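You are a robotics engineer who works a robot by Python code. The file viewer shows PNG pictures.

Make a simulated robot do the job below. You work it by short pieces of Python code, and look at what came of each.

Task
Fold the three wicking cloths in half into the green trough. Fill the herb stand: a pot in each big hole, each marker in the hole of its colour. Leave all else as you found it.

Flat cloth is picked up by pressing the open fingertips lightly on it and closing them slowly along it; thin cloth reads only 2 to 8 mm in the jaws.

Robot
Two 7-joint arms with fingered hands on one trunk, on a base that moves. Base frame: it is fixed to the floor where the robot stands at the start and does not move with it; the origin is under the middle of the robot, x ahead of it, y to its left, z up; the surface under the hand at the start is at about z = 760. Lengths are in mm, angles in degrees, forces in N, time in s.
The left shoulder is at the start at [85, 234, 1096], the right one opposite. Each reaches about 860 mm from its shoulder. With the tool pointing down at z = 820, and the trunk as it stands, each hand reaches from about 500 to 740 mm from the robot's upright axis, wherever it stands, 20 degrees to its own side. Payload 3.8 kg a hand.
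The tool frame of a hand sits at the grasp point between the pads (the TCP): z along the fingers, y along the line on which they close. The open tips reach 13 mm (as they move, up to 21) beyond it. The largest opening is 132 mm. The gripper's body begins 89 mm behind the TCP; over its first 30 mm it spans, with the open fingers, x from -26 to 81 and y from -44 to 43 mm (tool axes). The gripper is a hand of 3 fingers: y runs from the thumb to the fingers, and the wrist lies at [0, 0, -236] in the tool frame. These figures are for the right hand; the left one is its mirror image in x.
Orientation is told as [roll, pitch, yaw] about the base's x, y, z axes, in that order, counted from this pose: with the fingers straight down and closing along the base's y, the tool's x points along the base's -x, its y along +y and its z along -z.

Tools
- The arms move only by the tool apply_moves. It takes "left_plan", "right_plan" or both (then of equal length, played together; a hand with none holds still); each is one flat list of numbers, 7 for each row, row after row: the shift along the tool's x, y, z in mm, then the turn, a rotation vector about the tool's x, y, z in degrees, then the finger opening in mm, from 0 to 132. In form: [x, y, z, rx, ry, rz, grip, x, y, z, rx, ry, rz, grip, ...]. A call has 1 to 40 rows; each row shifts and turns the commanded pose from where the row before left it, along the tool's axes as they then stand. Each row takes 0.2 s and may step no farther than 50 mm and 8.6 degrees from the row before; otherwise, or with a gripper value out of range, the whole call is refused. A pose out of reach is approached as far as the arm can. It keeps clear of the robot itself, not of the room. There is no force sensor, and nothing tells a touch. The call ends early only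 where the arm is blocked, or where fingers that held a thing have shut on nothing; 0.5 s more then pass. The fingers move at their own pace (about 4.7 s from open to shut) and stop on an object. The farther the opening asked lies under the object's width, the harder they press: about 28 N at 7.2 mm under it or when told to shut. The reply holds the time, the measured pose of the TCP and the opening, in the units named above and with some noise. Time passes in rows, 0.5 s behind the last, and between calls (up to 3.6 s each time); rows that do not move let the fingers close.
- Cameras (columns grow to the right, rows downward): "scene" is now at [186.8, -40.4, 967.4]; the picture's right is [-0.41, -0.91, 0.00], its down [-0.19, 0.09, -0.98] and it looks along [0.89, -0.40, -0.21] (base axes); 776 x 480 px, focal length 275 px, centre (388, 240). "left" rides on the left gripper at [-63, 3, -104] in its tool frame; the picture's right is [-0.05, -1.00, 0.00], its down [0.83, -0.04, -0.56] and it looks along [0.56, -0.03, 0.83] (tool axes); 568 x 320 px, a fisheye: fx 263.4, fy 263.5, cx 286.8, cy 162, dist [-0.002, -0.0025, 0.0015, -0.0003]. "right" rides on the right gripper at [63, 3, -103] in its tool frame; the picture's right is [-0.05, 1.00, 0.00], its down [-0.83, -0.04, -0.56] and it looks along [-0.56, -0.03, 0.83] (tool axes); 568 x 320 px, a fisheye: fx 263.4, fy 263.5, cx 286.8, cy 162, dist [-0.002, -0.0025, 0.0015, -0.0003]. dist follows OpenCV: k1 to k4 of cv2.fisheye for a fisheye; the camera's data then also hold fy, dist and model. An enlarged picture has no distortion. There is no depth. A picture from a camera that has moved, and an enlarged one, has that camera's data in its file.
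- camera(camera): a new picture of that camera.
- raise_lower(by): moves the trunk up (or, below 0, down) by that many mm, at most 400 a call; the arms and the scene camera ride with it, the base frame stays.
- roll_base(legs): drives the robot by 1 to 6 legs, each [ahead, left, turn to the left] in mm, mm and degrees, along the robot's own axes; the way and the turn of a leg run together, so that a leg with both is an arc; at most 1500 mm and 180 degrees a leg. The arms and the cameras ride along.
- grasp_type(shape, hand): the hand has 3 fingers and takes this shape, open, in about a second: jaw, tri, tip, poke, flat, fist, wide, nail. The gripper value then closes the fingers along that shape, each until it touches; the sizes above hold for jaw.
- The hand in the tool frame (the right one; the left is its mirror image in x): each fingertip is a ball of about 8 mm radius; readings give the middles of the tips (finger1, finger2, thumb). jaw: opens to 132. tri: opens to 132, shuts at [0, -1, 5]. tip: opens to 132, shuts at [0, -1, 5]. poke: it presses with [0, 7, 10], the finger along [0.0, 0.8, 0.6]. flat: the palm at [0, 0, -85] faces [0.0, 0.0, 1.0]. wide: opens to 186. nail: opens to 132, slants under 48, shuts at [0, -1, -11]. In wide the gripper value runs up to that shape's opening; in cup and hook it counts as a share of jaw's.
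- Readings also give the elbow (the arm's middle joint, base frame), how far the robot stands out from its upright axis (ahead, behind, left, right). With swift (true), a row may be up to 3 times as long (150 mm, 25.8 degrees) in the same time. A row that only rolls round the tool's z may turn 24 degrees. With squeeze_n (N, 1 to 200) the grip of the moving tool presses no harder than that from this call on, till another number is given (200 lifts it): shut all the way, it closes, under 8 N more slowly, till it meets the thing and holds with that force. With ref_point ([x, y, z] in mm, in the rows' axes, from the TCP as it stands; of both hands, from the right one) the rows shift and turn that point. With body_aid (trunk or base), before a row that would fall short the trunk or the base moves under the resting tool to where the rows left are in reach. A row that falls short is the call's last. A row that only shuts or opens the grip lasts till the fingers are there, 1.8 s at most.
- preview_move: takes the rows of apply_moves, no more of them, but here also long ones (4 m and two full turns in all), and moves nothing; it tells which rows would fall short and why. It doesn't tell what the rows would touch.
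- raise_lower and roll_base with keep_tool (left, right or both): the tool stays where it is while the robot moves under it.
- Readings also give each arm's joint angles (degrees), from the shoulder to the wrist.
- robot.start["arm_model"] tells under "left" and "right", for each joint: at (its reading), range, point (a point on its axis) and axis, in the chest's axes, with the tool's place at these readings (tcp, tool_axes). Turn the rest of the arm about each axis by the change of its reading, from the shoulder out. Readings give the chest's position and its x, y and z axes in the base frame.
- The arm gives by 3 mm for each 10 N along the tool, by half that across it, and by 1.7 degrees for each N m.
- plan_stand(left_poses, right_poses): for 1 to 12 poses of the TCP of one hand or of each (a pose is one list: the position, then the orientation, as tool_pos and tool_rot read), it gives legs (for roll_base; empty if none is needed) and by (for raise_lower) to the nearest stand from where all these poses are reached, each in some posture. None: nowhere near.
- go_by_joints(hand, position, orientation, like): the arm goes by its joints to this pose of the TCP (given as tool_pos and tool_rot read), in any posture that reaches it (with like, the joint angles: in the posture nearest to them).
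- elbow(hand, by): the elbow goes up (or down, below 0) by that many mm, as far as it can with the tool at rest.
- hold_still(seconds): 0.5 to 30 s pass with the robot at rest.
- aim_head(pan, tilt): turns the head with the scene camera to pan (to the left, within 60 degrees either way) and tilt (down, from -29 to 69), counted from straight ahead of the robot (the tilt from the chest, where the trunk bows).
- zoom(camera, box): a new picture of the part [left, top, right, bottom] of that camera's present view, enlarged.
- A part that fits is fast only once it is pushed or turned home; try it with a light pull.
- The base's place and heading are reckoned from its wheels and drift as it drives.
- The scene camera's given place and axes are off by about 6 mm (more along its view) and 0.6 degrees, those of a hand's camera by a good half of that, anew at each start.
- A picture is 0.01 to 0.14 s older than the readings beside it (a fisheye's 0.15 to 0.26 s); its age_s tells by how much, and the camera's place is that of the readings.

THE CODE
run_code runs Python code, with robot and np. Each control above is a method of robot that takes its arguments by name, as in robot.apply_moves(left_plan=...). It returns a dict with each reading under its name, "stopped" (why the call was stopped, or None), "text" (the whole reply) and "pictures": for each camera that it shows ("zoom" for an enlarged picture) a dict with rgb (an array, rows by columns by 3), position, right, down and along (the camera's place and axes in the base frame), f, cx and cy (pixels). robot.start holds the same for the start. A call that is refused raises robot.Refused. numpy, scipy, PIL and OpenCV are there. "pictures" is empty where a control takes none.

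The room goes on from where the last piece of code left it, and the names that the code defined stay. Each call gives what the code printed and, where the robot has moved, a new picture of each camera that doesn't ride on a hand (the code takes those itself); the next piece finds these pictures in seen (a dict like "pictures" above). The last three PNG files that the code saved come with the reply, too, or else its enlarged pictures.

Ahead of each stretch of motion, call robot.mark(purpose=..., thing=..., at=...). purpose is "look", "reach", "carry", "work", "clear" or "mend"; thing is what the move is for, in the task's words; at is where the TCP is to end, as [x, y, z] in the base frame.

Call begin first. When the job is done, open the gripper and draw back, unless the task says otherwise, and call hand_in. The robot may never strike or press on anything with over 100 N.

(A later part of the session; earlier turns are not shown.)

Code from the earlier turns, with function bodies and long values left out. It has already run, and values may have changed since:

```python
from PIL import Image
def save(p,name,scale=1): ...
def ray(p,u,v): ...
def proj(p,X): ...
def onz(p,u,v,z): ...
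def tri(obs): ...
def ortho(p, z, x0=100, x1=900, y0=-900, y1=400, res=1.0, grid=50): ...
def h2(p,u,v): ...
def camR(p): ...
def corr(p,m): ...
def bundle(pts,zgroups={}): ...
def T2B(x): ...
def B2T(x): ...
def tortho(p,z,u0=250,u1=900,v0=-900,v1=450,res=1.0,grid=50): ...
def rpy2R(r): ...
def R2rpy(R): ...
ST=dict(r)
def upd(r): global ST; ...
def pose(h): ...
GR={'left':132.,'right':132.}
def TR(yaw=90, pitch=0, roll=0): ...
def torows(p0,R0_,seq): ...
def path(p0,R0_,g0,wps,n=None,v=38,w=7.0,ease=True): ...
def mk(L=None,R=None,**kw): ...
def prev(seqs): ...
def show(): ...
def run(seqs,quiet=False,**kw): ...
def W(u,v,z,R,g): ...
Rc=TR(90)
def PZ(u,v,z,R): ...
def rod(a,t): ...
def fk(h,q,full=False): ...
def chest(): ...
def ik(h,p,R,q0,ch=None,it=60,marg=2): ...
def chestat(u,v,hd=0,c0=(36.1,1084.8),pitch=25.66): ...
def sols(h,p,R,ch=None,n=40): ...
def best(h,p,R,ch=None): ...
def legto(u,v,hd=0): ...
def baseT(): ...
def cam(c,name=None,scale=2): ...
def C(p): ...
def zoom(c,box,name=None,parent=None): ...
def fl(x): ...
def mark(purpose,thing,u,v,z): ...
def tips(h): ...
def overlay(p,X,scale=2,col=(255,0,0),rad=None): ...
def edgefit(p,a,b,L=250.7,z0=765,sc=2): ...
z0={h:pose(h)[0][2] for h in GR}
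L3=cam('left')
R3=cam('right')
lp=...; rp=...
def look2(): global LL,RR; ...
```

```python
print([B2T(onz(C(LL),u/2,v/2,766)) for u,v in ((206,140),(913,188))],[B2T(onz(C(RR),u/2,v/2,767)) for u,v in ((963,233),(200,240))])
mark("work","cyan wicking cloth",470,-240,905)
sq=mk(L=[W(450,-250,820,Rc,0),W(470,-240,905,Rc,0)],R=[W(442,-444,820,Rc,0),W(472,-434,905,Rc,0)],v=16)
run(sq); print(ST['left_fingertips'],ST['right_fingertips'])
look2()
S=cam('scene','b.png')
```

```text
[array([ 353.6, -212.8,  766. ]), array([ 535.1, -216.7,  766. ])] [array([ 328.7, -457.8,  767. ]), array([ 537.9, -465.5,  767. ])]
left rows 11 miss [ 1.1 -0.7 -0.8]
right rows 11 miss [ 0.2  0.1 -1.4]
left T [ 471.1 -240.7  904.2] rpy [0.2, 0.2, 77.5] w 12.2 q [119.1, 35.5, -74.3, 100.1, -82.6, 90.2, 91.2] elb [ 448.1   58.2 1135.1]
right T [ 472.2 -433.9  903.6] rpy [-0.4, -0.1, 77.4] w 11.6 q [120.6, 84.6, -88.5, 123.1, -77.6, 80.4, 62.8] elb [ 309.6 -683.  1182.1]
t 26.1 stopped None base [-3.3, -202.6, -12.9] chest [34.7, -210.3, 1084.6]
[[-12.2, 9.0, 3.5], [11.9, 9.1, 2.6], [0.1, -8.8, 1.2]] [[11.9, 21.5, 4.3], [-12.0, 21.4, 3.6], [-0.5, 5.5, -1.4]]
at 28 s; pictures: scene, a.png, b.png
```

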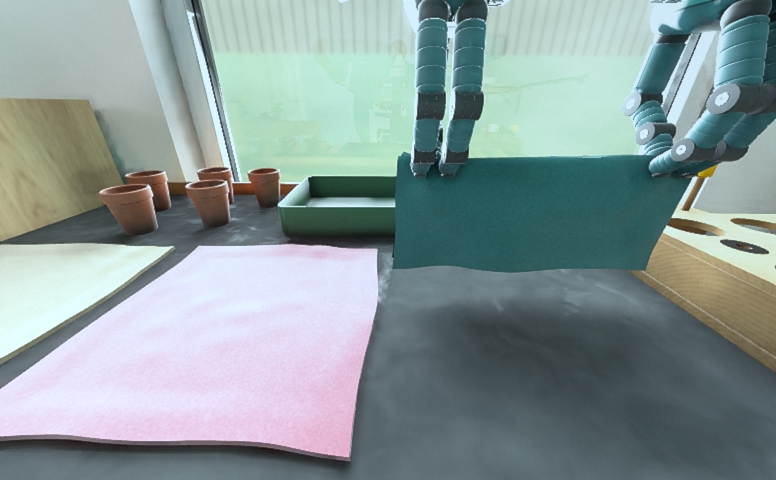

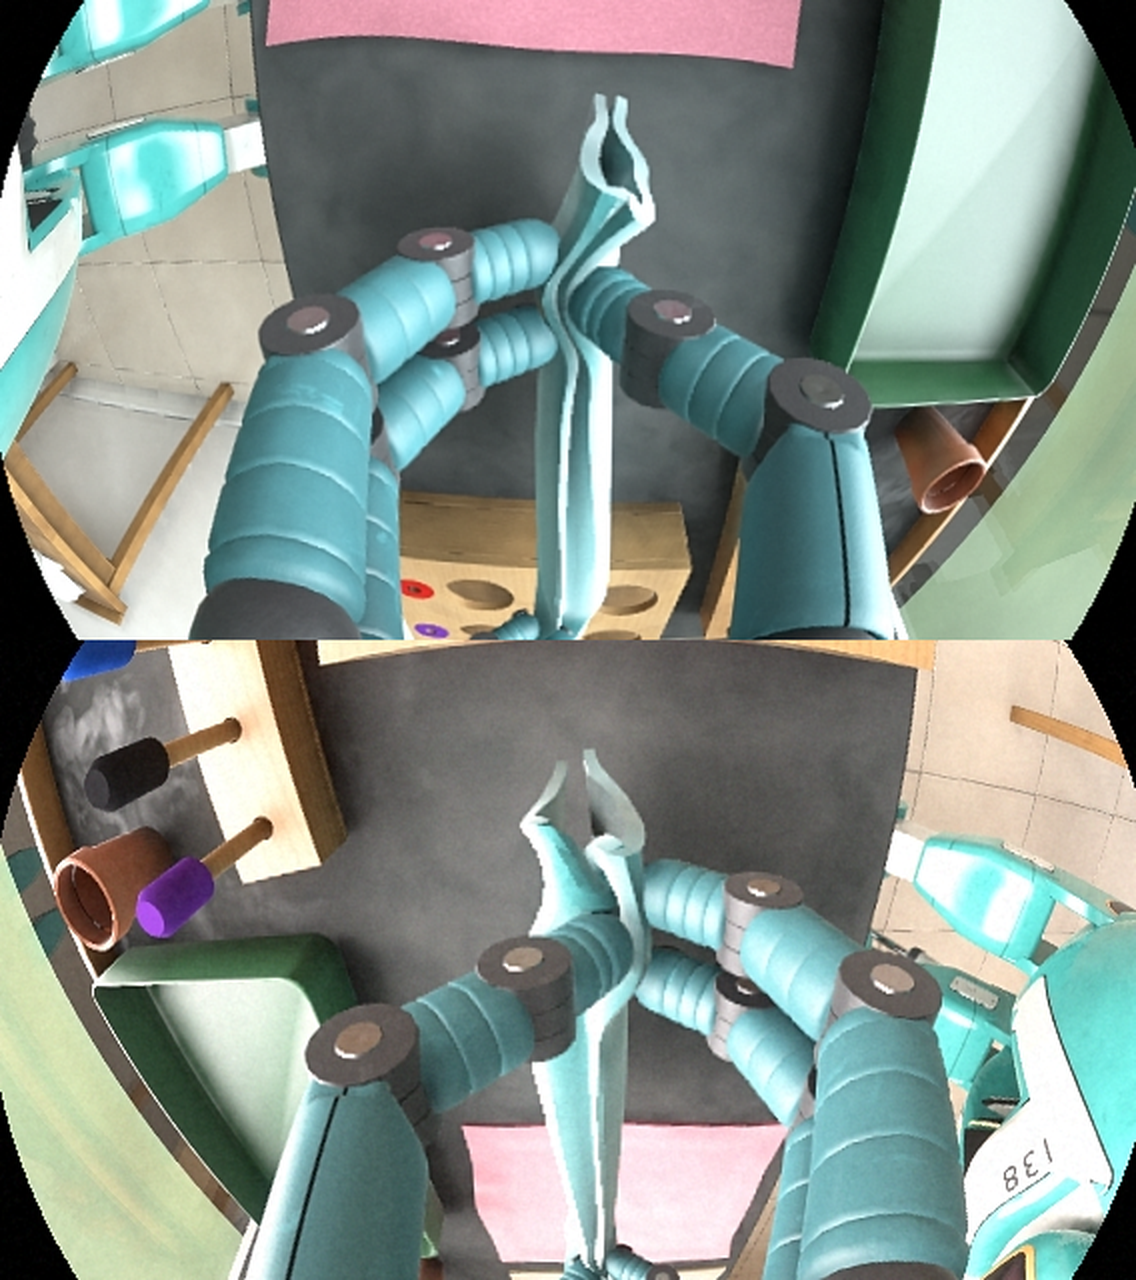

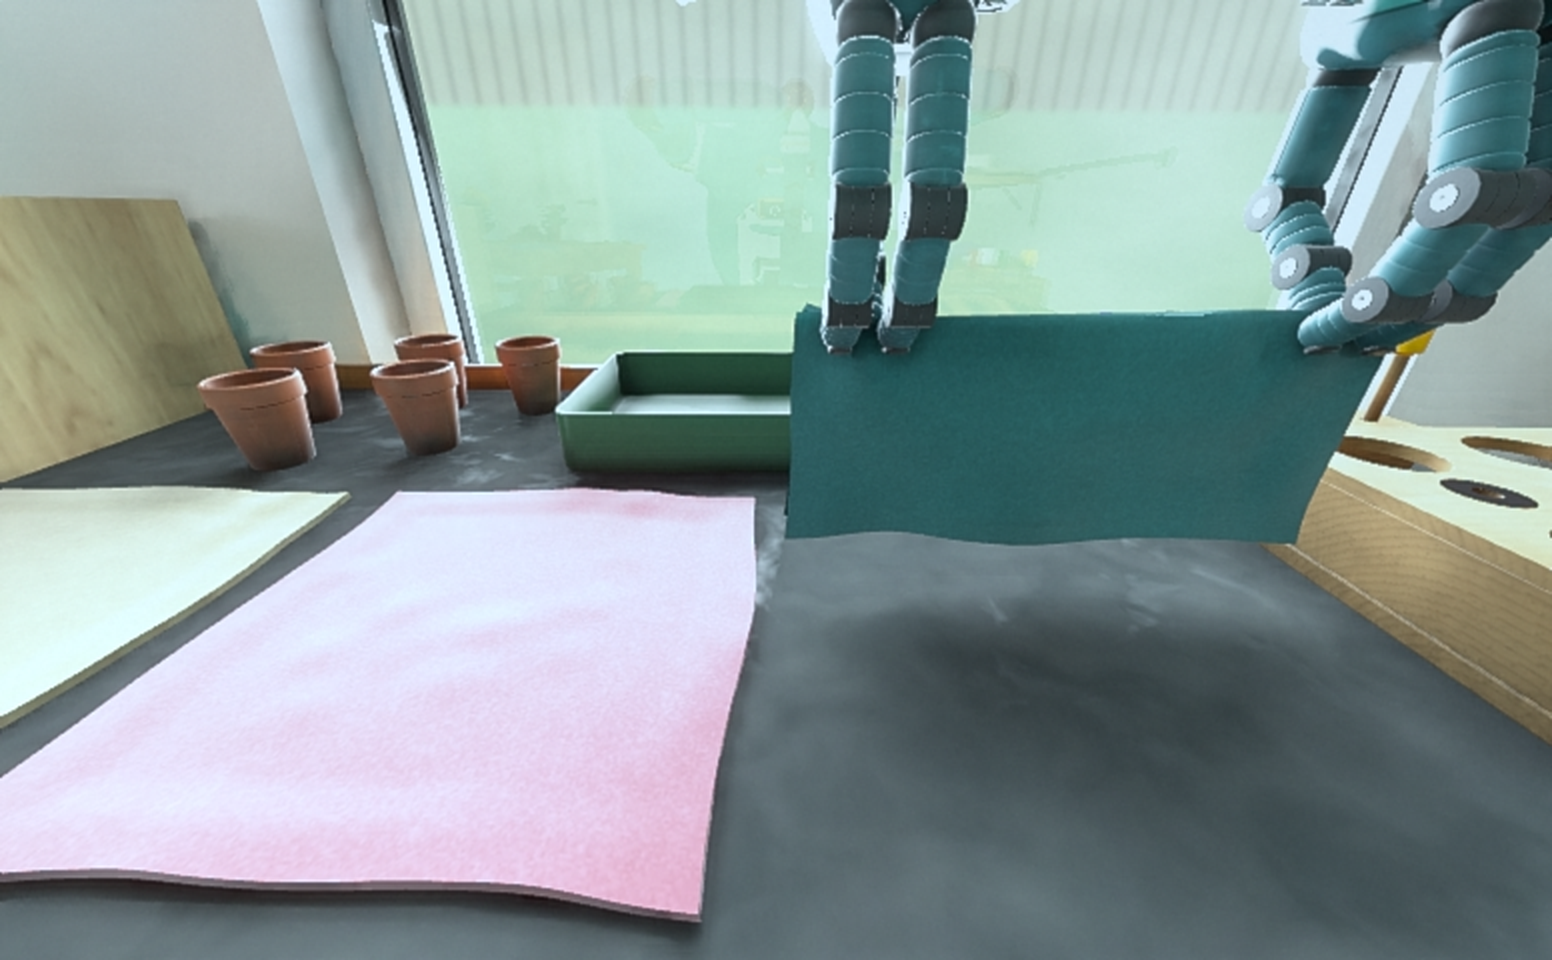

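```python
def onu(p,a,b,u):
    d=B2T(ray(p,a,b)); o=B2T(p['position']); return o+d*(u-o[0])/d[0]
print(onu(C(S),790/2,540/2,472),onu(C(S),1298/2,543/2,462),onu(C(S),798/2,310/2,472))
def laywps(v,du,zf,first):
    return first+[W(600+du,v,893,TR(90,-4),0),W(655+du,v,880,TR(90,-7),0),W(695+du,v,852,TR(90,-10),0),W(725+du,v,818,TR(90,-12),0),W(746+du,v,zf,TR(90,-12),0)]
sq=mk(L=laywps(-103,0,792,[W(520,-140,903,Rc,0)]),R=laywps(-297,3,793,[W(522,-334,903,Rc,0)]),v=20)
print(len(sq['left'])); r_=prev(sq)
if 'fall short' not in r_['text']:
    mark("carry","cyan wicking cloth",746,-103,792)
    run(sq); look2(); z_=zoom('scene',[260,120,520,280],'b.png')
```

```text
[ 472.  -211.6  792.7] [ 462.  -461.7  798.2] [ 472.  -212.9  906.1]
22
every row is in reach
left fingertips at the last pose, as now bent (base frame): [[701.0, -249.0, 789.0], [696.0, -273.0, 788.0], [715.0, -265.0, 794.0]]
right fingertips at the last pose, as now bent (base frame): [[645.0, -461.0, 785.0], [649.0, -437.0, 785.0], [661.0, -452.0, 793.0]]
left rows 22 miss [0.1 0.2 1.6]
right rows 22 miss [-0.   0.2 -0. ]
left T [ 746.1 -102.8  793.6] rpy [-12.2, 0.0, 77.4] w 11.9 q [107.8, 32.7, -79.1, 48.5, -97.0, 73.2, 41.0] elb [ 449.7   60.8 1063. ]
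right T [ 749.  -296.8  793. ] rpy [-11.8, 0.1, 77.7] w 11.0 q [112.0, 31.6, -90.0, 45.5, -86.5, 68.8, 38.5] elb [ 448.6 -448.  1080.1]
t 34.0 stopped None base [-3.3, -202.6, -12.9] chest [34.6, -210.3, 1084.3]
at 34 s; pictures: scene, a.png, b.png
```

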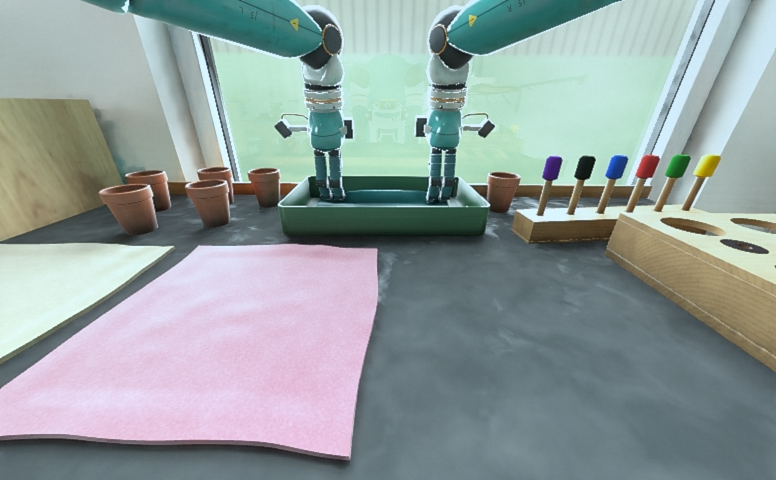

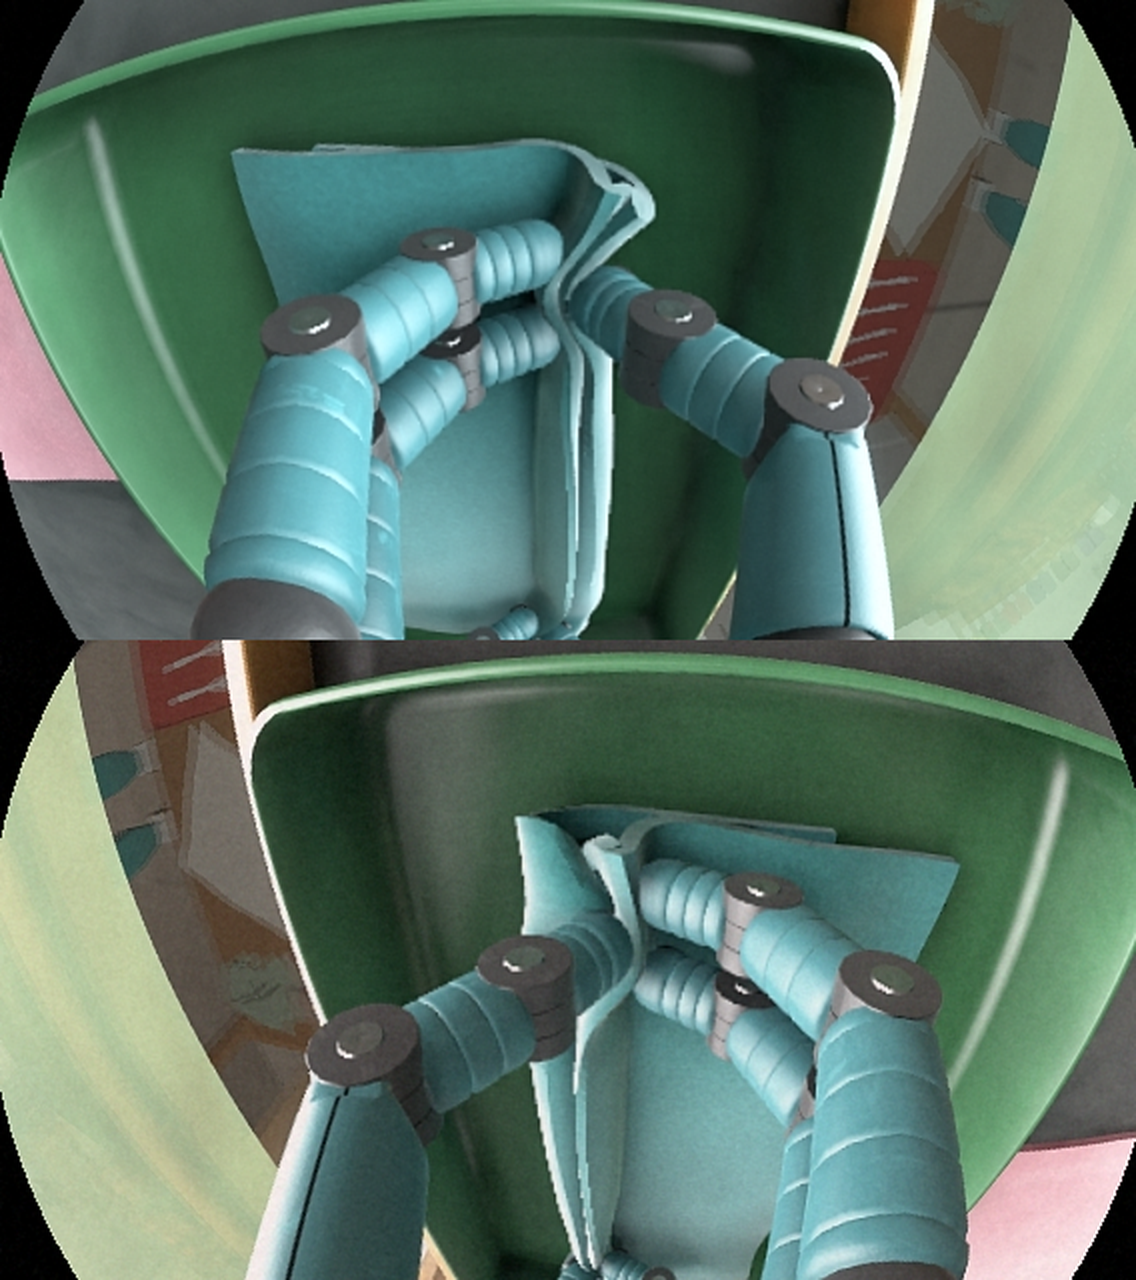

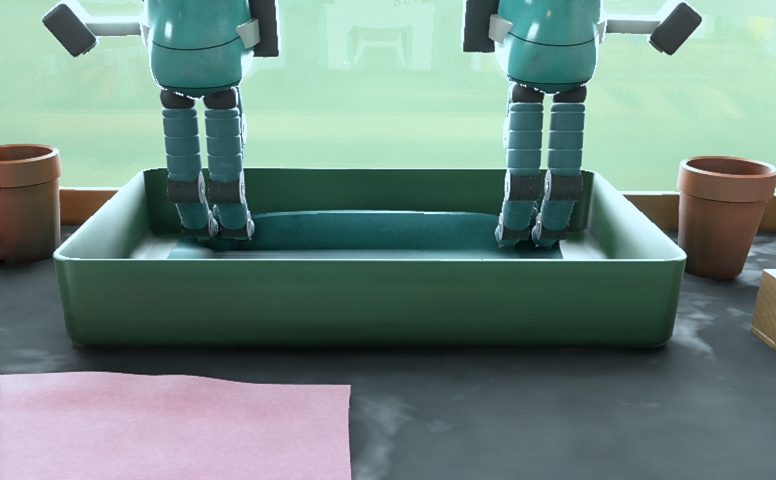

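```python
print('L top',B2T(onz(C(LL),232/2,152/2,773)),'bot',B2T(onz(C(LL),314/2,148/2,769)))
print('R top',B2T(onz(C(RR),958/2,222/2,773)),'bot',B2T(onz(C(RR),835/2,192/2,769)))
print([B2T(t) for t in tips('left')+tips('right')])
Image.fromarray(np.hstack([tortho(C(LL),811,u0=580,u1=860,v0=-240,v1=0,res=0.4),tortho(C(RR),811,u0=580,u1=860,v0=-400,v1=-160,res=0.4)])).save('c.png')
zoom('left',[230,50,350,150],'a.png',LL); zoom('right',[230,50,350,150],'b.png',RR)
for t in (0,10,20,30):
    for u,z in ((720,830),(750,790)):
        print(t,u,z,[round(best(h,T2B([u,v,z]),TR(90,t),chestat(ub,-198))[0]) for ub in (41,100,140) for h,v in (('left',-103),)])
```

```text
L top [665.9 -66.8 773. ] bot [686.1 -69.6 769. ]
R top [ 651.6 -317.1  773. ] bot [ 686.4 -319.3  769. ]
[array([738. , -90.6, 788.3]), array([ 737.8, -114.7,  789.1]), array([ 755. , -102.9,  794.3]), array([ 728.9, -308.8,  784.4]), array([ 728.8, -285.7,  784.7]), array([ 743.8, -296.4,  792.3])]
0 720 830 [12, 42, 44]
0 750 790 [-1, 30, 44]
10 720 830 [-1, 25, 35]
10 750 790 [-1, -1, 29]
20 720 830 [-1, -1, 25]
20 750 790 [-1, -1, -1]
30 720 830 [-1, -1, -1]
30 750 790 [-1, -1, -1]
at 34 s; pictures: c.png, a.png, b.png
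```

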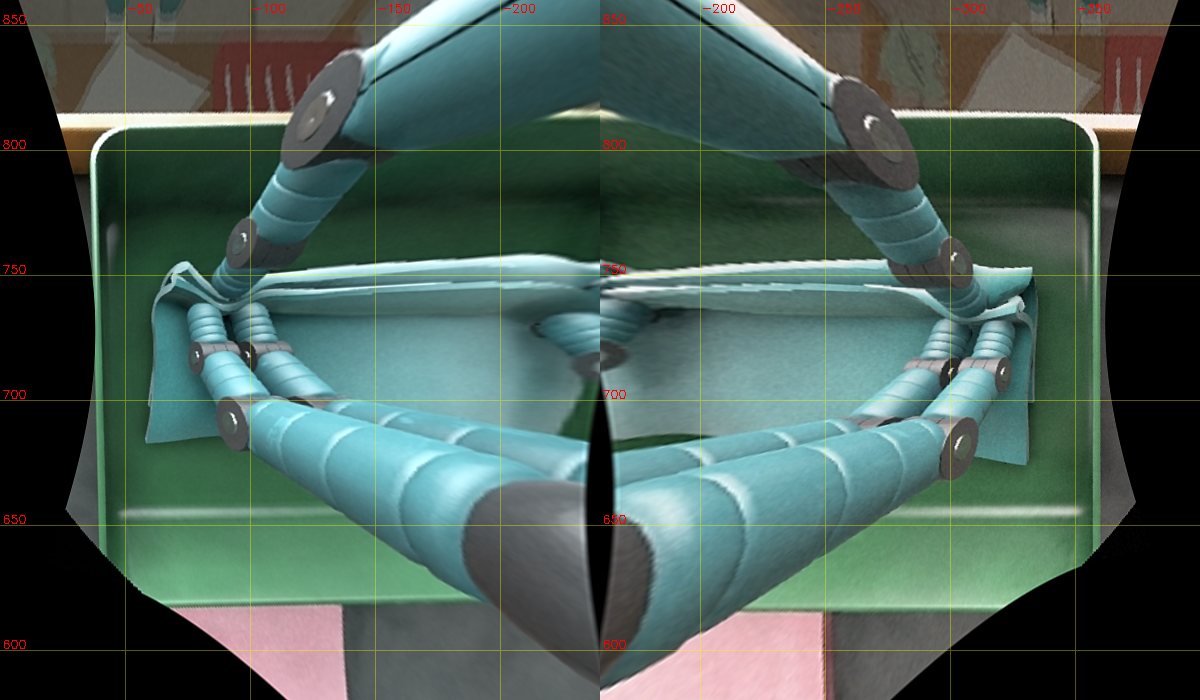

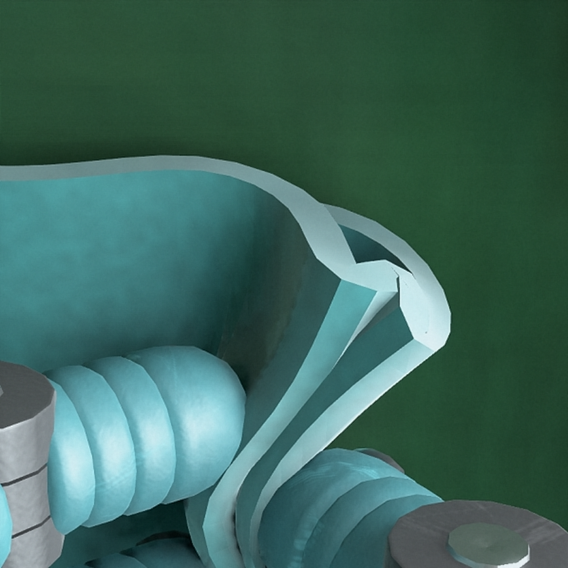

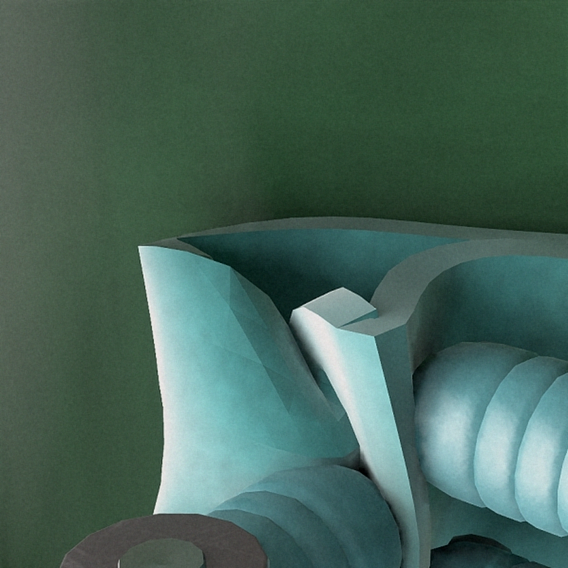

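```python
def intool(p,h,a,b,x):
    P_,R_=pose(h); o=R_.T@(p['position']-P_); d=R_.T@ray(p,a,b); return o+d*(x-o[0])/d[0]
for a,b,x in ((440,243,-23),(310,324,-23),(672,313,-11),(820,392,-11)): print(intool(LL,'left',a/2,b/2,x))
for a,b,x in ((762,250,23),(890,341,23),(525,322,11),(360,402,11)): print(intool(RR,'right',a/2,b/2,x))
def revwps(v,du,zf,first,uf=703):
    return first+[W(775+du,v,897,TR(90,-22),0),W(792+du,v,882,TR(90,-24),0),W(785+du,v,866,TR(90,-23),0),W(757+du,v,845,TR(90,-20),0),W(728+du,v,818,TR(90,-16),0),W(uf+du,v,zf,TR(90,-12),0)]
sq=mk(L=revwps(-103,0,794,[W(735,-103,840,TR(90,-14),0),W(742,-103,885,TR(90,-17),0)]),R=revwps(-297,12,797,[W(741,-297,840,TR(90,-14),0),W(752,-297,885,TR(90,-17),0)]),v=13)
print(len(sq['left'])); r_=prev(sq)
```

```text
[-23.   25.1 -19.8]
[-23.   38.5 -46.9]
[-11.  -18.  -20.7]
[-11.  -40.3 -42.9]
[ 23.   35.1 -23.1]
[ 23.   45.9 -51.7]
[ 11.   -7.7 -24.6]
[ 11.  -33.  -45.5]
24
every row is in reach
left fingertips at the last pose, as now bent (base frame): [[659.0, -240.0, 789.0], [653.0, -263.0, 789.0], [673.0, -256.0, 795.0]]
right fingertips at the last pose, as now bent (base frame): [[611.0, -453.0, 789.0], [617.0, -430.0, 789.0], [628.0, -445.0, 796.0]]
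at 34 s; pictures: scene
```

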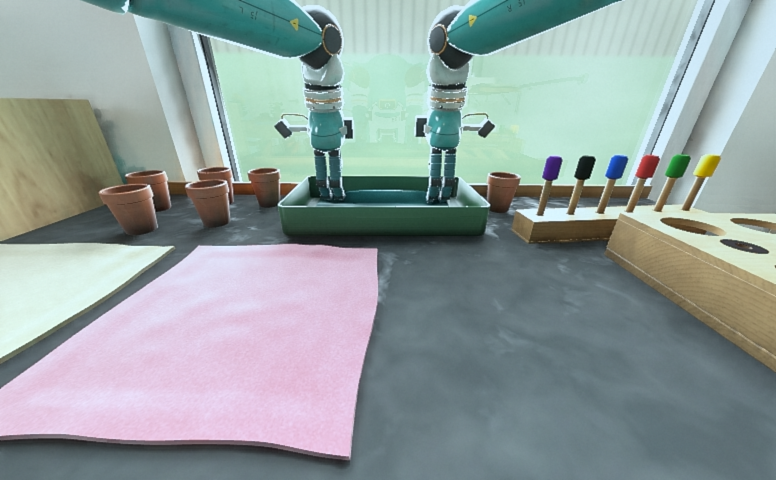

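```python
def revwps(v,du,zf,first,uf=703,dz=0):
    return first+[W(775+du,v,897+dz,TR(90,-22),0),W(792+du,v,882+dz,TR(90,-24),0),W(785+du,v,866+dz,TR(90,-24),0),W(757+du,v,845+dz,TR(90,-23),0),W(728+du,v,818+dz,TR(90,-22),0),W(uf+du,v,zf,TR(90,-22),0)]
sq=mk(L=revwps(-103,0,794,[W(735,-103,840,TR(90,-14),0),W(742,-103,885,TR(90,-17),0)]),R=revwps(-297,11,799,[W(741,-297,842,TR(90,-14),0),W(752,-297,889,TR(90,-17),0)],dz=4),v=12)
mark("mend","cyan wicking cloth",703,-103,794)
run(sq); look2(); z_=zoom('scene',[260,120,520,280],'b.png')
```

```text
left rows 26 miss [ 0.6  0.  -0.9]
right rows 26 miss [ 0.2  0.5 -0.6]
left T [ 703.6 -103.   793.1] rpy [-22.1, -0.1, 77.1] w 11.6 q [105.4, 45.1, -82.0, 80.2, -110.9, 68.1, 64.0] elb [ 437.   130.7 1069.9]
right T [ 714.2 -296.5  798.4] rpy [-22.2, -0.3, 77.2] w 10.7 q [114.3, 44.1, -95.9, 76.9, -101.0, 59.4, 64.2] elb [ 438.5 -512.7 1108.9]
t 39.4 stopped None base [-3.3, -202.6, -12.9] chest [34.7, -210.4, 1084.6]
at 39 s; pictures: scene, a.png, b.png
```

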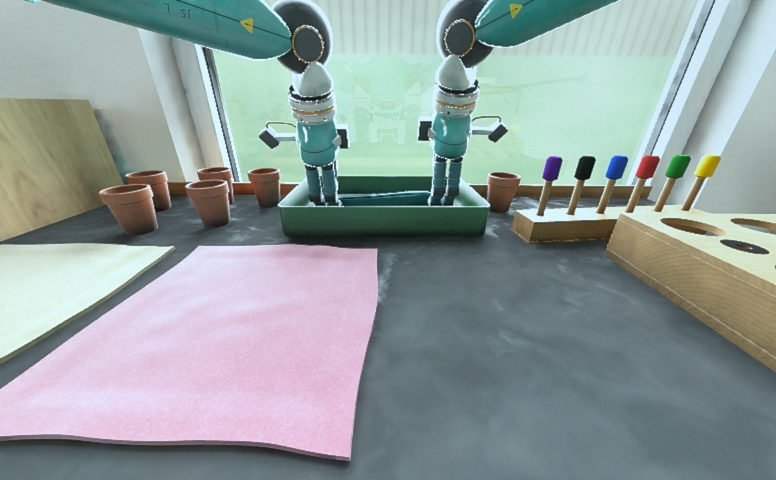

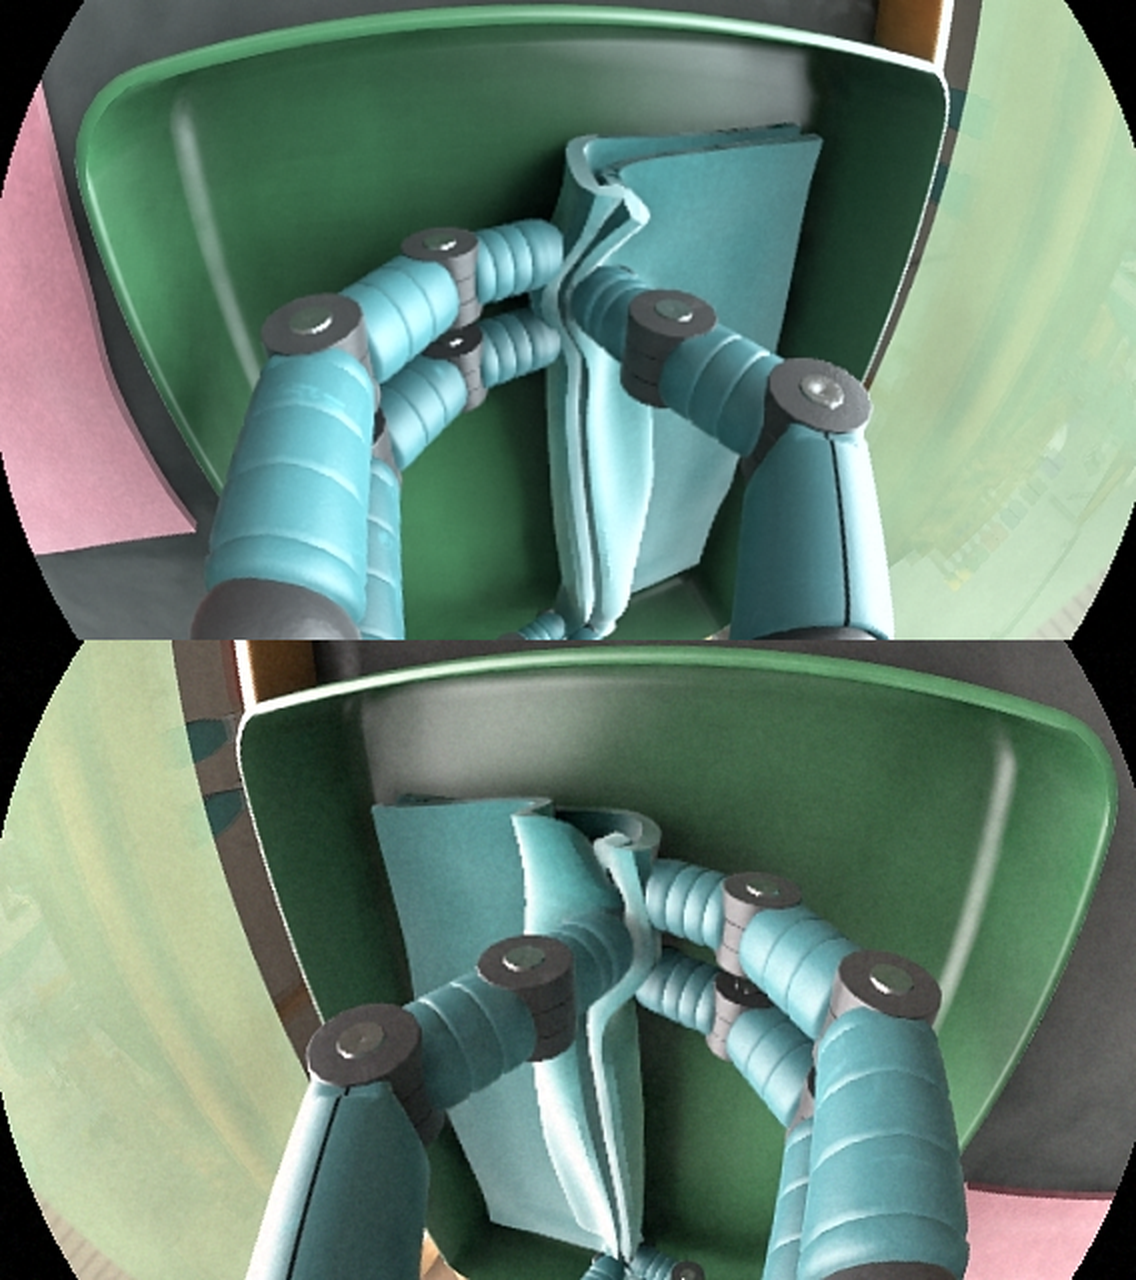

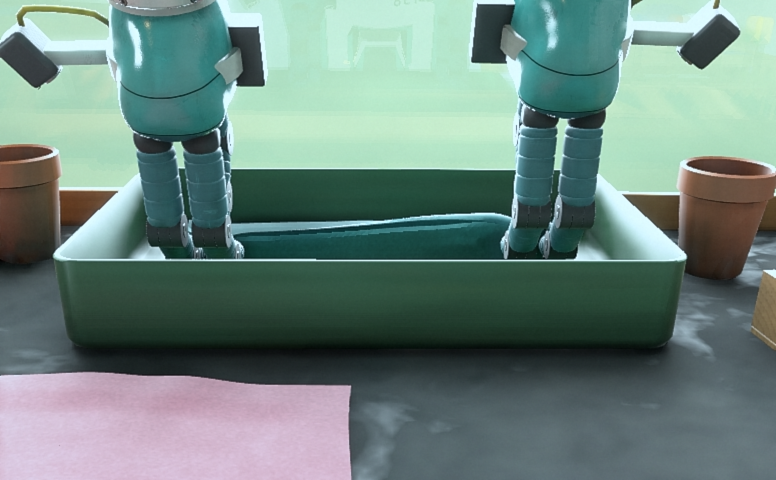

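```python
mark("clear","cyan wicking cloth",665,-103,880)
Rt=TR(90,-22)
def relwps(v,u,z): return [W(u-5,v,z+1,Rt,24),W(u-9,v,z+5,Rt,36),W(u-16,v,z+24,Rt,36),W(u-40,v,z+85,TR(90,-16),36)]
def seqcat(h,parts):
    p,R=pose(h); g=GR[h]; out=[]
    for wps,n in parts:
        s=path(p,R,g,wps,n=n,ease=False); out+=s; p,R,g=s[-1]
    return out
GR['left']=GR['right']=14
sq={}
for h,v,u,z in (('left',-103,703,793),('right',-297,712,798)):
    w=relwps(v,u,z); sq[h]=seqcat(h,[([w[0]],3),([w[1]],3),([w[2]],3),([w[3]],4)])
run(sq); look2(); z_=zoom('scene',[260,120,520,280],'b.png')
```

```text
left rows 13 miss [-0.   0.3  0.6]
right rows 13 miss [ 0.2 -1.   0.6]
left T [ 663.  -102.7  878.6] rpy [-16.2, 0.0, 77.5] w 34.5 q [113.1, 50.3, -78.5, 87.3, -99.0, 79.4, 63.9] elb [ 431.5  145.5 1120. ]
right T [ 672.2 -298.   883.6] rpy [-15.8, 0.1, 77.3] w 35.4 q [121.7, 49.9, -91.3, 83.9, -90.4, 71.9, 61.4] elb [ 427.  -530.6 1156.9]
t 42.5 stopped None base [-3.3, -202.6, -12.9] chest [35.1, -210.4, 1083.7]
at 42 s; pictures: scene, a.png, b.png
```

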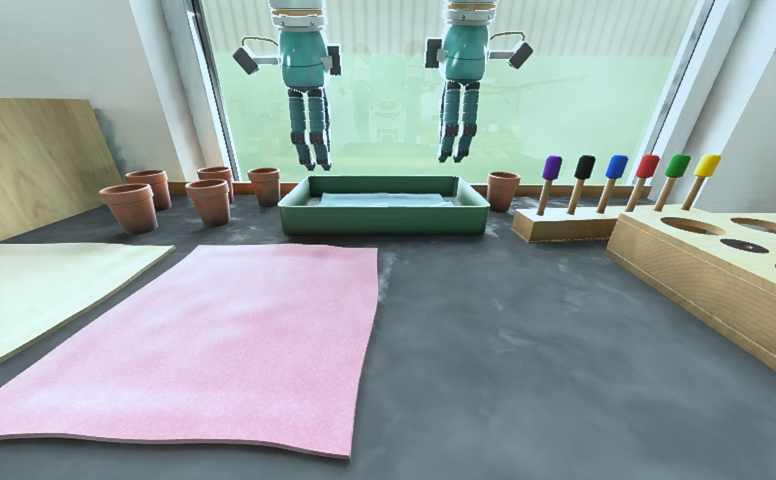

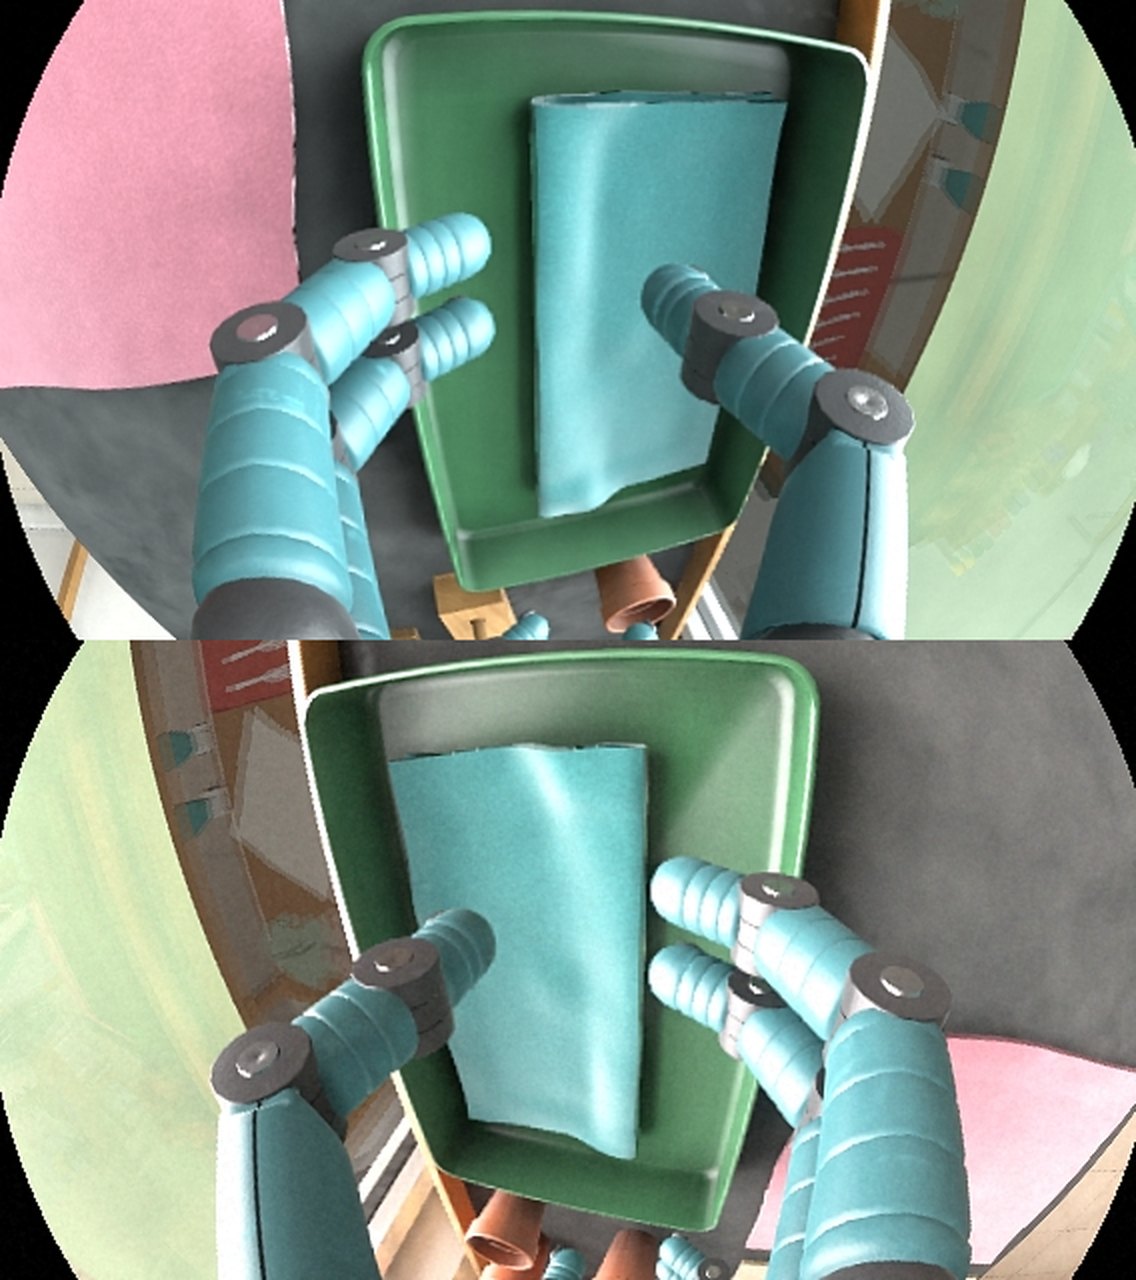

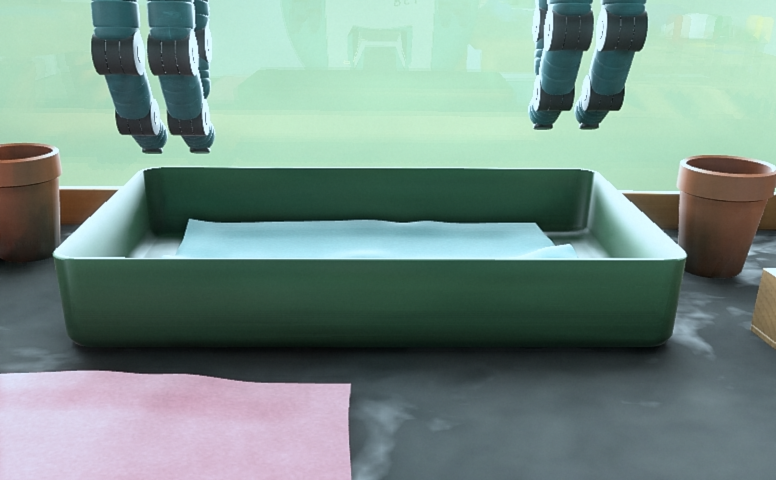

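```python
Image.fromarray(np.hstack([tortho(C(LL),774,u0=580,u1=860,v0=-380,v1=-20,res=0.5),tortho(C(RR),774,u0=580,u1=860,v0=-380,v1=-20,res=0.5)])).save('c.png')
zoom('left',[250,10,410,90],'a.png',LL); zoom('right',[180,15,340,95],'b.png',RR)
```

```text
at 42 s; pictures: c.png, a.png, b.png
```

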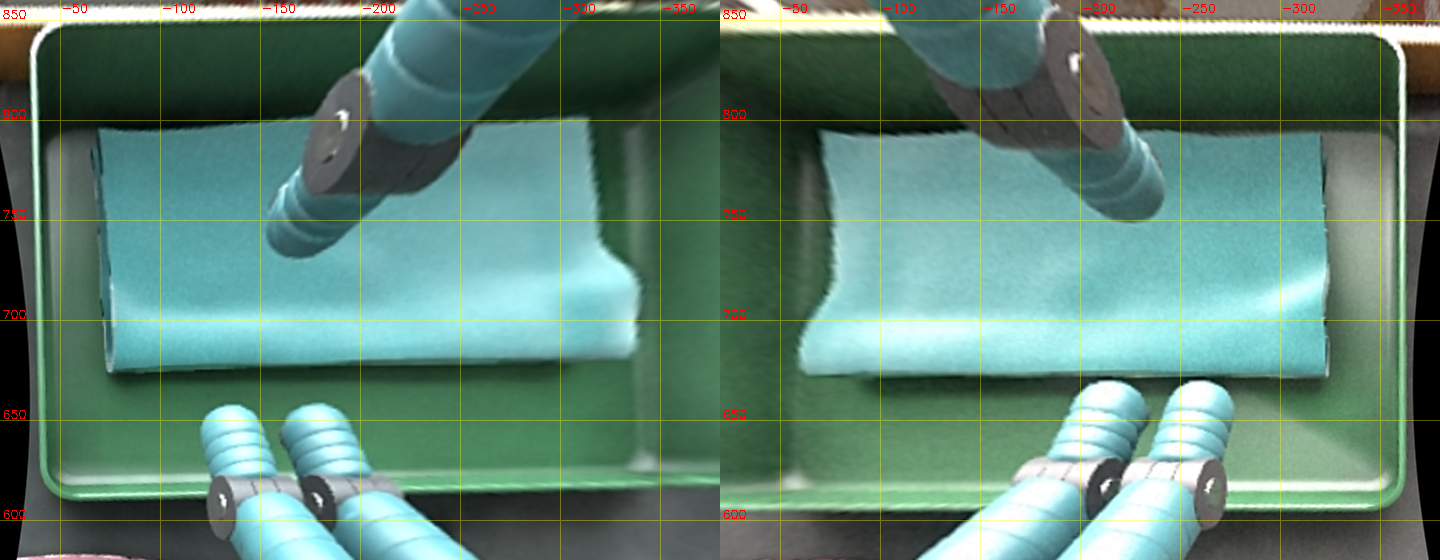

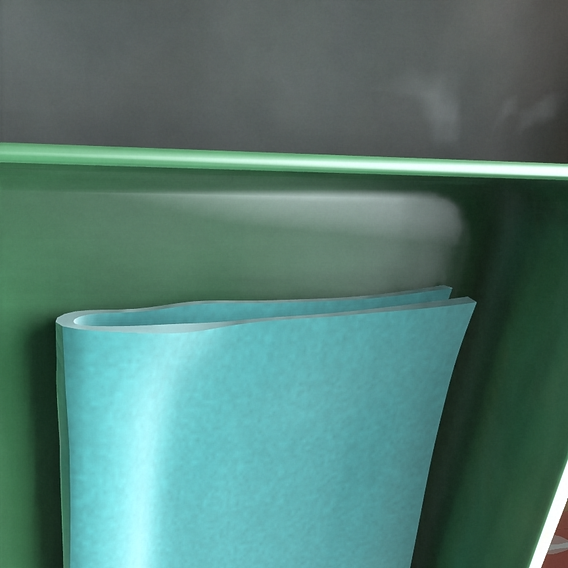

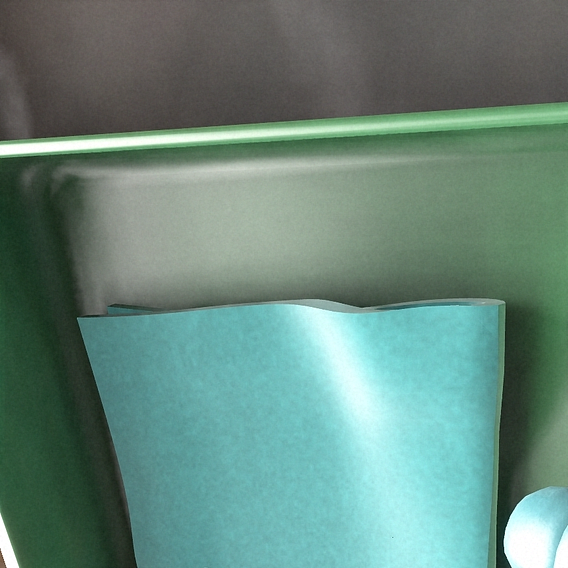

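```python
Rp=TR(90,-0.0)
mark("reach","pink wicking cloth",453,30,777)
sq=mk(L=[W(540,-20,870,TR(90,-7),40),W(458,28,830,Rp,44),W(453,30,800,Rp,44)],R=[W(540,-215,872,TR(90,-7),40),W(450,-164,830,Rp,44),W(445,-162,800,Rp,44)],v=32)
r_=prev(sq)
if 'fall short' not in r_['text']:
    run(sq); look2()
```

```text
every row is in reach
left fingertips at the last pose, as now bent (base frame): [[425.0, -52.0, 795.0], [420.0, -76.0, 796.0], [474.0, -76.0, 797.0]]
right fingertips at the last pose, as now bent (base frame): [[371.0, -261.0, 794.0], [377.0, -238.0, 794.0], [426.0, -261.0, 795.0]]
left rows 12 miss [-0.8 -0.7  1.1]
right rows 12 miss [-0.3  0.  -1.3]
left T [452.2  29.3 801.1] rpy [0.1, 0.0, 77.4] w 42.3 q [97.9, 80.4, -79.6, 127.2, -93.5, 76.1, 70.3] elb [ 327.3  291.3 1110.9]
right T [ 444.7 -162.   798.7] rpy [-0.1, 0.0, 77.4] w 42.9 q [120.5, 33.6, -93.4, 105.8, -87.1, 71.3, 96.6] elb [ 446.9 -446.2 1129. ]
t 45.2 stopped None base [-3.3, -202.6, -12.9] chest [35.0, -210.4, 1083.9]
at 45 s; pictures: scene, a.png
```

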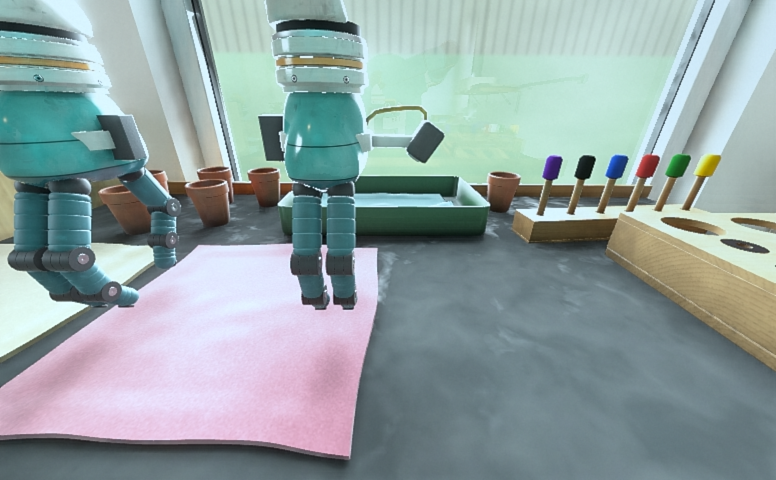

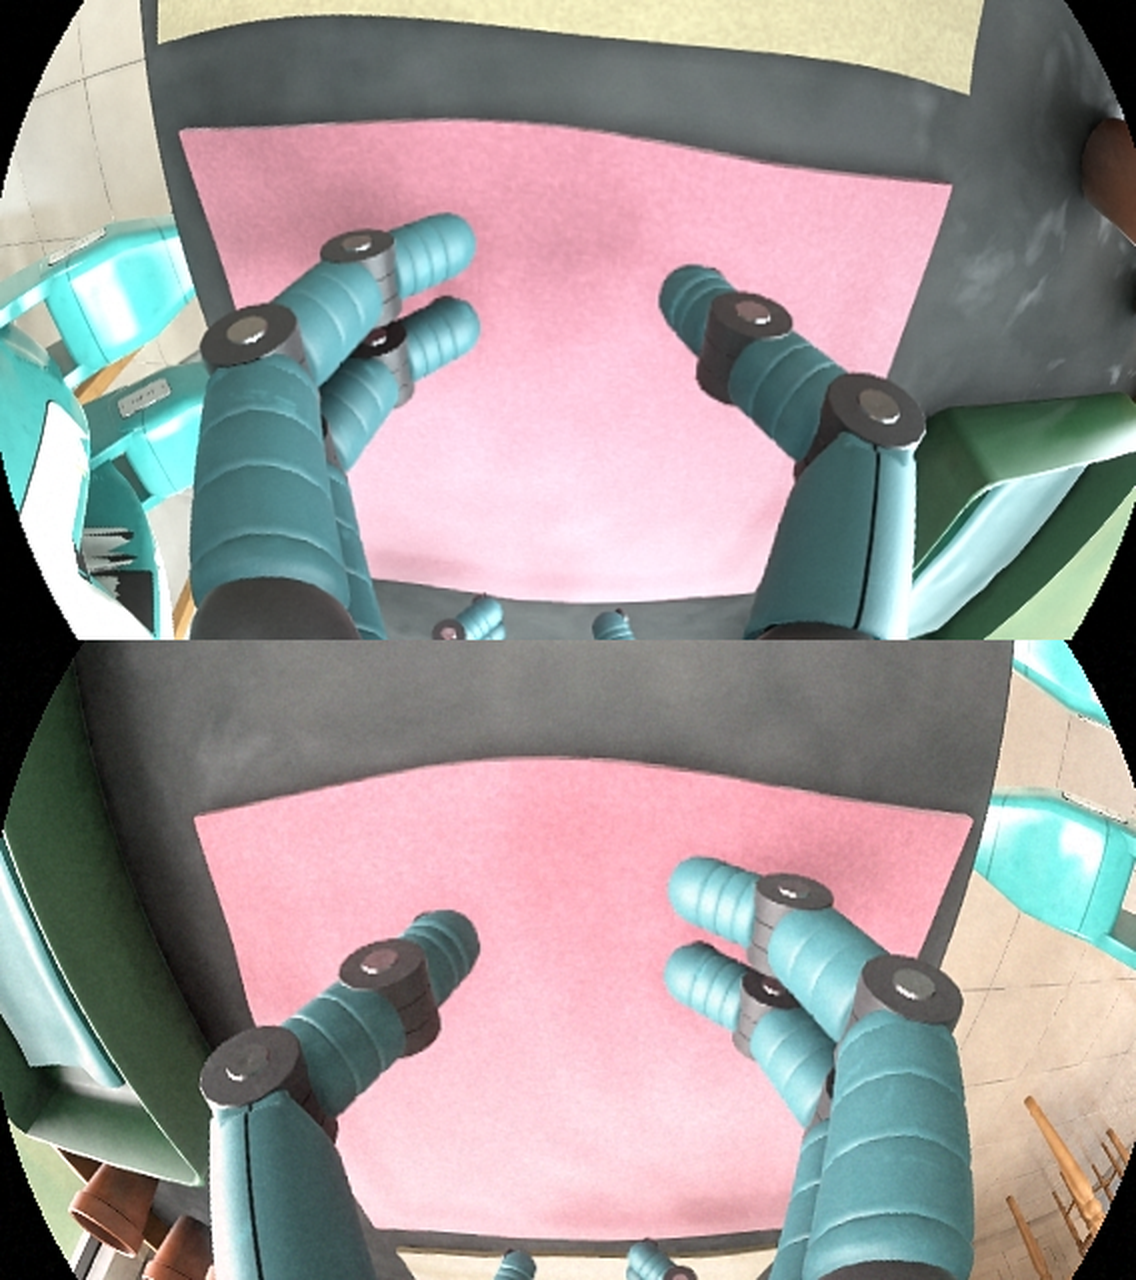

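```python
eL=edgefit(LL,(180,132),(951,186)); eR=edgefit(RR,(971,181),(194,179)); print(eL,eR)
uL=eL[2][0]+4; uR=eR[2][0]+5; zL=eL[2][2]+11-2.5; zR=eR[2][2]+7.3-2.5
print(uL,uR,zL,zR)
Rq=TR(90,0.5)
assert abs(uL-452)<12 and abs(uR-445)<12 and 770<zL<779 and 769<zR<779
sq=mk(L=[W(uL,30,zL+8,Rq,44),W(uL,30,zL,Rq,44)],R=[W(uR,-162,zR+8,Rq,44),W(uR,-162,zR,Rq,44)],n=6)
run(sq); print(ST['left_fingertips'],ST['right_fingertips'])
```

```text
(array([323.5,  66. , 764.7]), array([574.1,  60. , 764.7]), array([448.8,  63. , 764.7])) (array([ 313.8, -183.2,  766.2]), array([ 564.2, -196.1,  766.2]), array([ 439. , -189.7,  766.2]))
452.8202726397258 443.9877737816126 773.1884700685443 770.9654724902582
left rows 6 miss [ 0.3 -0.   4. ]
right rows 6 miss [ 0.5 -0.3  2.5]
left T [453.1  30.  777.2] rpy [0.5, 0.0, 77.4] w 43.2 q [96.4, 78.8, -82.4, 125.5, -96.2, 73.5, 70.2] elb [ 332.2  287.3 1101.9]
right T [ 444.5 -162.3  773.5] rpy [0.4, -0.1, 77.4] w 43.2 q [117.9, 32.3, -94.9, 104.2, -89.3, 69.7, 96.2] elb [ 448.4 -442.8 1112. ]
t 46.7 stopped None base [-3.3, -202.6, -12.9] chest [34.0, -210.4, 1084.5]
[[-11.2, 30.1, 4.8], [12.1, 29.8, 4.4], [-0.2, -30.9, 5.1]] [[12.1, 29.5, 4.6], [-11.9, 29.0, 5.6], [-0.1, -30.8, 3.6]]
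at 47 s; pictures: scene
```

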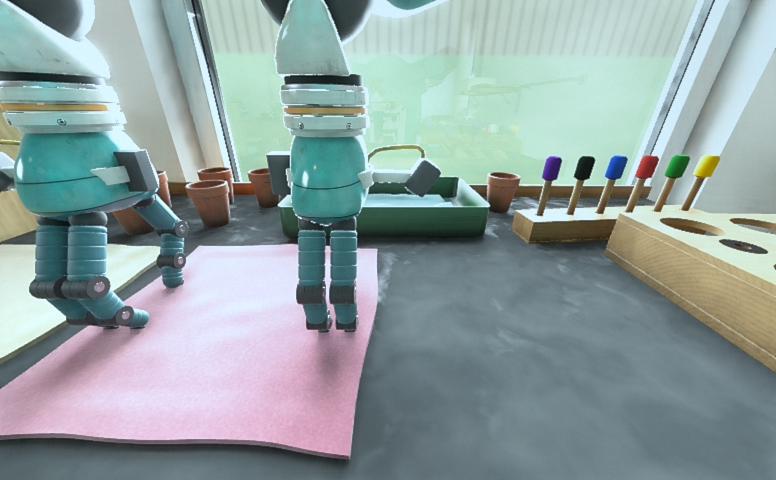

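```python
mark("work","pink wicking cloth",453,30,776)
r=upd(robot.apply_moves(left_plan=[0,0,-1.8,0,0,0,44]+[0,0,0,0,0,0,0]*2,right_plan=[0,0,1.5,0,0,0,44]+[0,0,0,0,0,0,0]*2)); GR['left']=GR['right']=0
show(); print(ST['left_fingertips'],ST['right_fingertips']); look2()
```

```text
left T [452.1  29.3 776. ] rpy [0.6, 0.0, 77.4] w 12.5 q [96.3, 78.7, -82.5, 125.6, -96.3, 73.5, 70.4] elb [ 333.3  287.5 1100.9]
right T [ 443.9 -161.5  772.2] rpy [0.5, -0.1, 77.4] w 10.7 q [117.8, 32.1, -95.0, 104.2, -89.4, 69.7, 96.3] elb [ 448.4 -442.8 1111. ]
t 50.0 stopped None base [-3.3, -202.6, -12.9] chest [34.3, -210.5, 1084.3]
[[-12.1, 2.4, 1.8], [11.4, 2.7, 0.7], [-0.5, -12.7, 0.2]] [[11.1, 15.1, 3.5], [-11.8, 13.4, 3.2], [-0.1, 0.3, -1.4]]
at 50 s; pictures: scene, a.png
```

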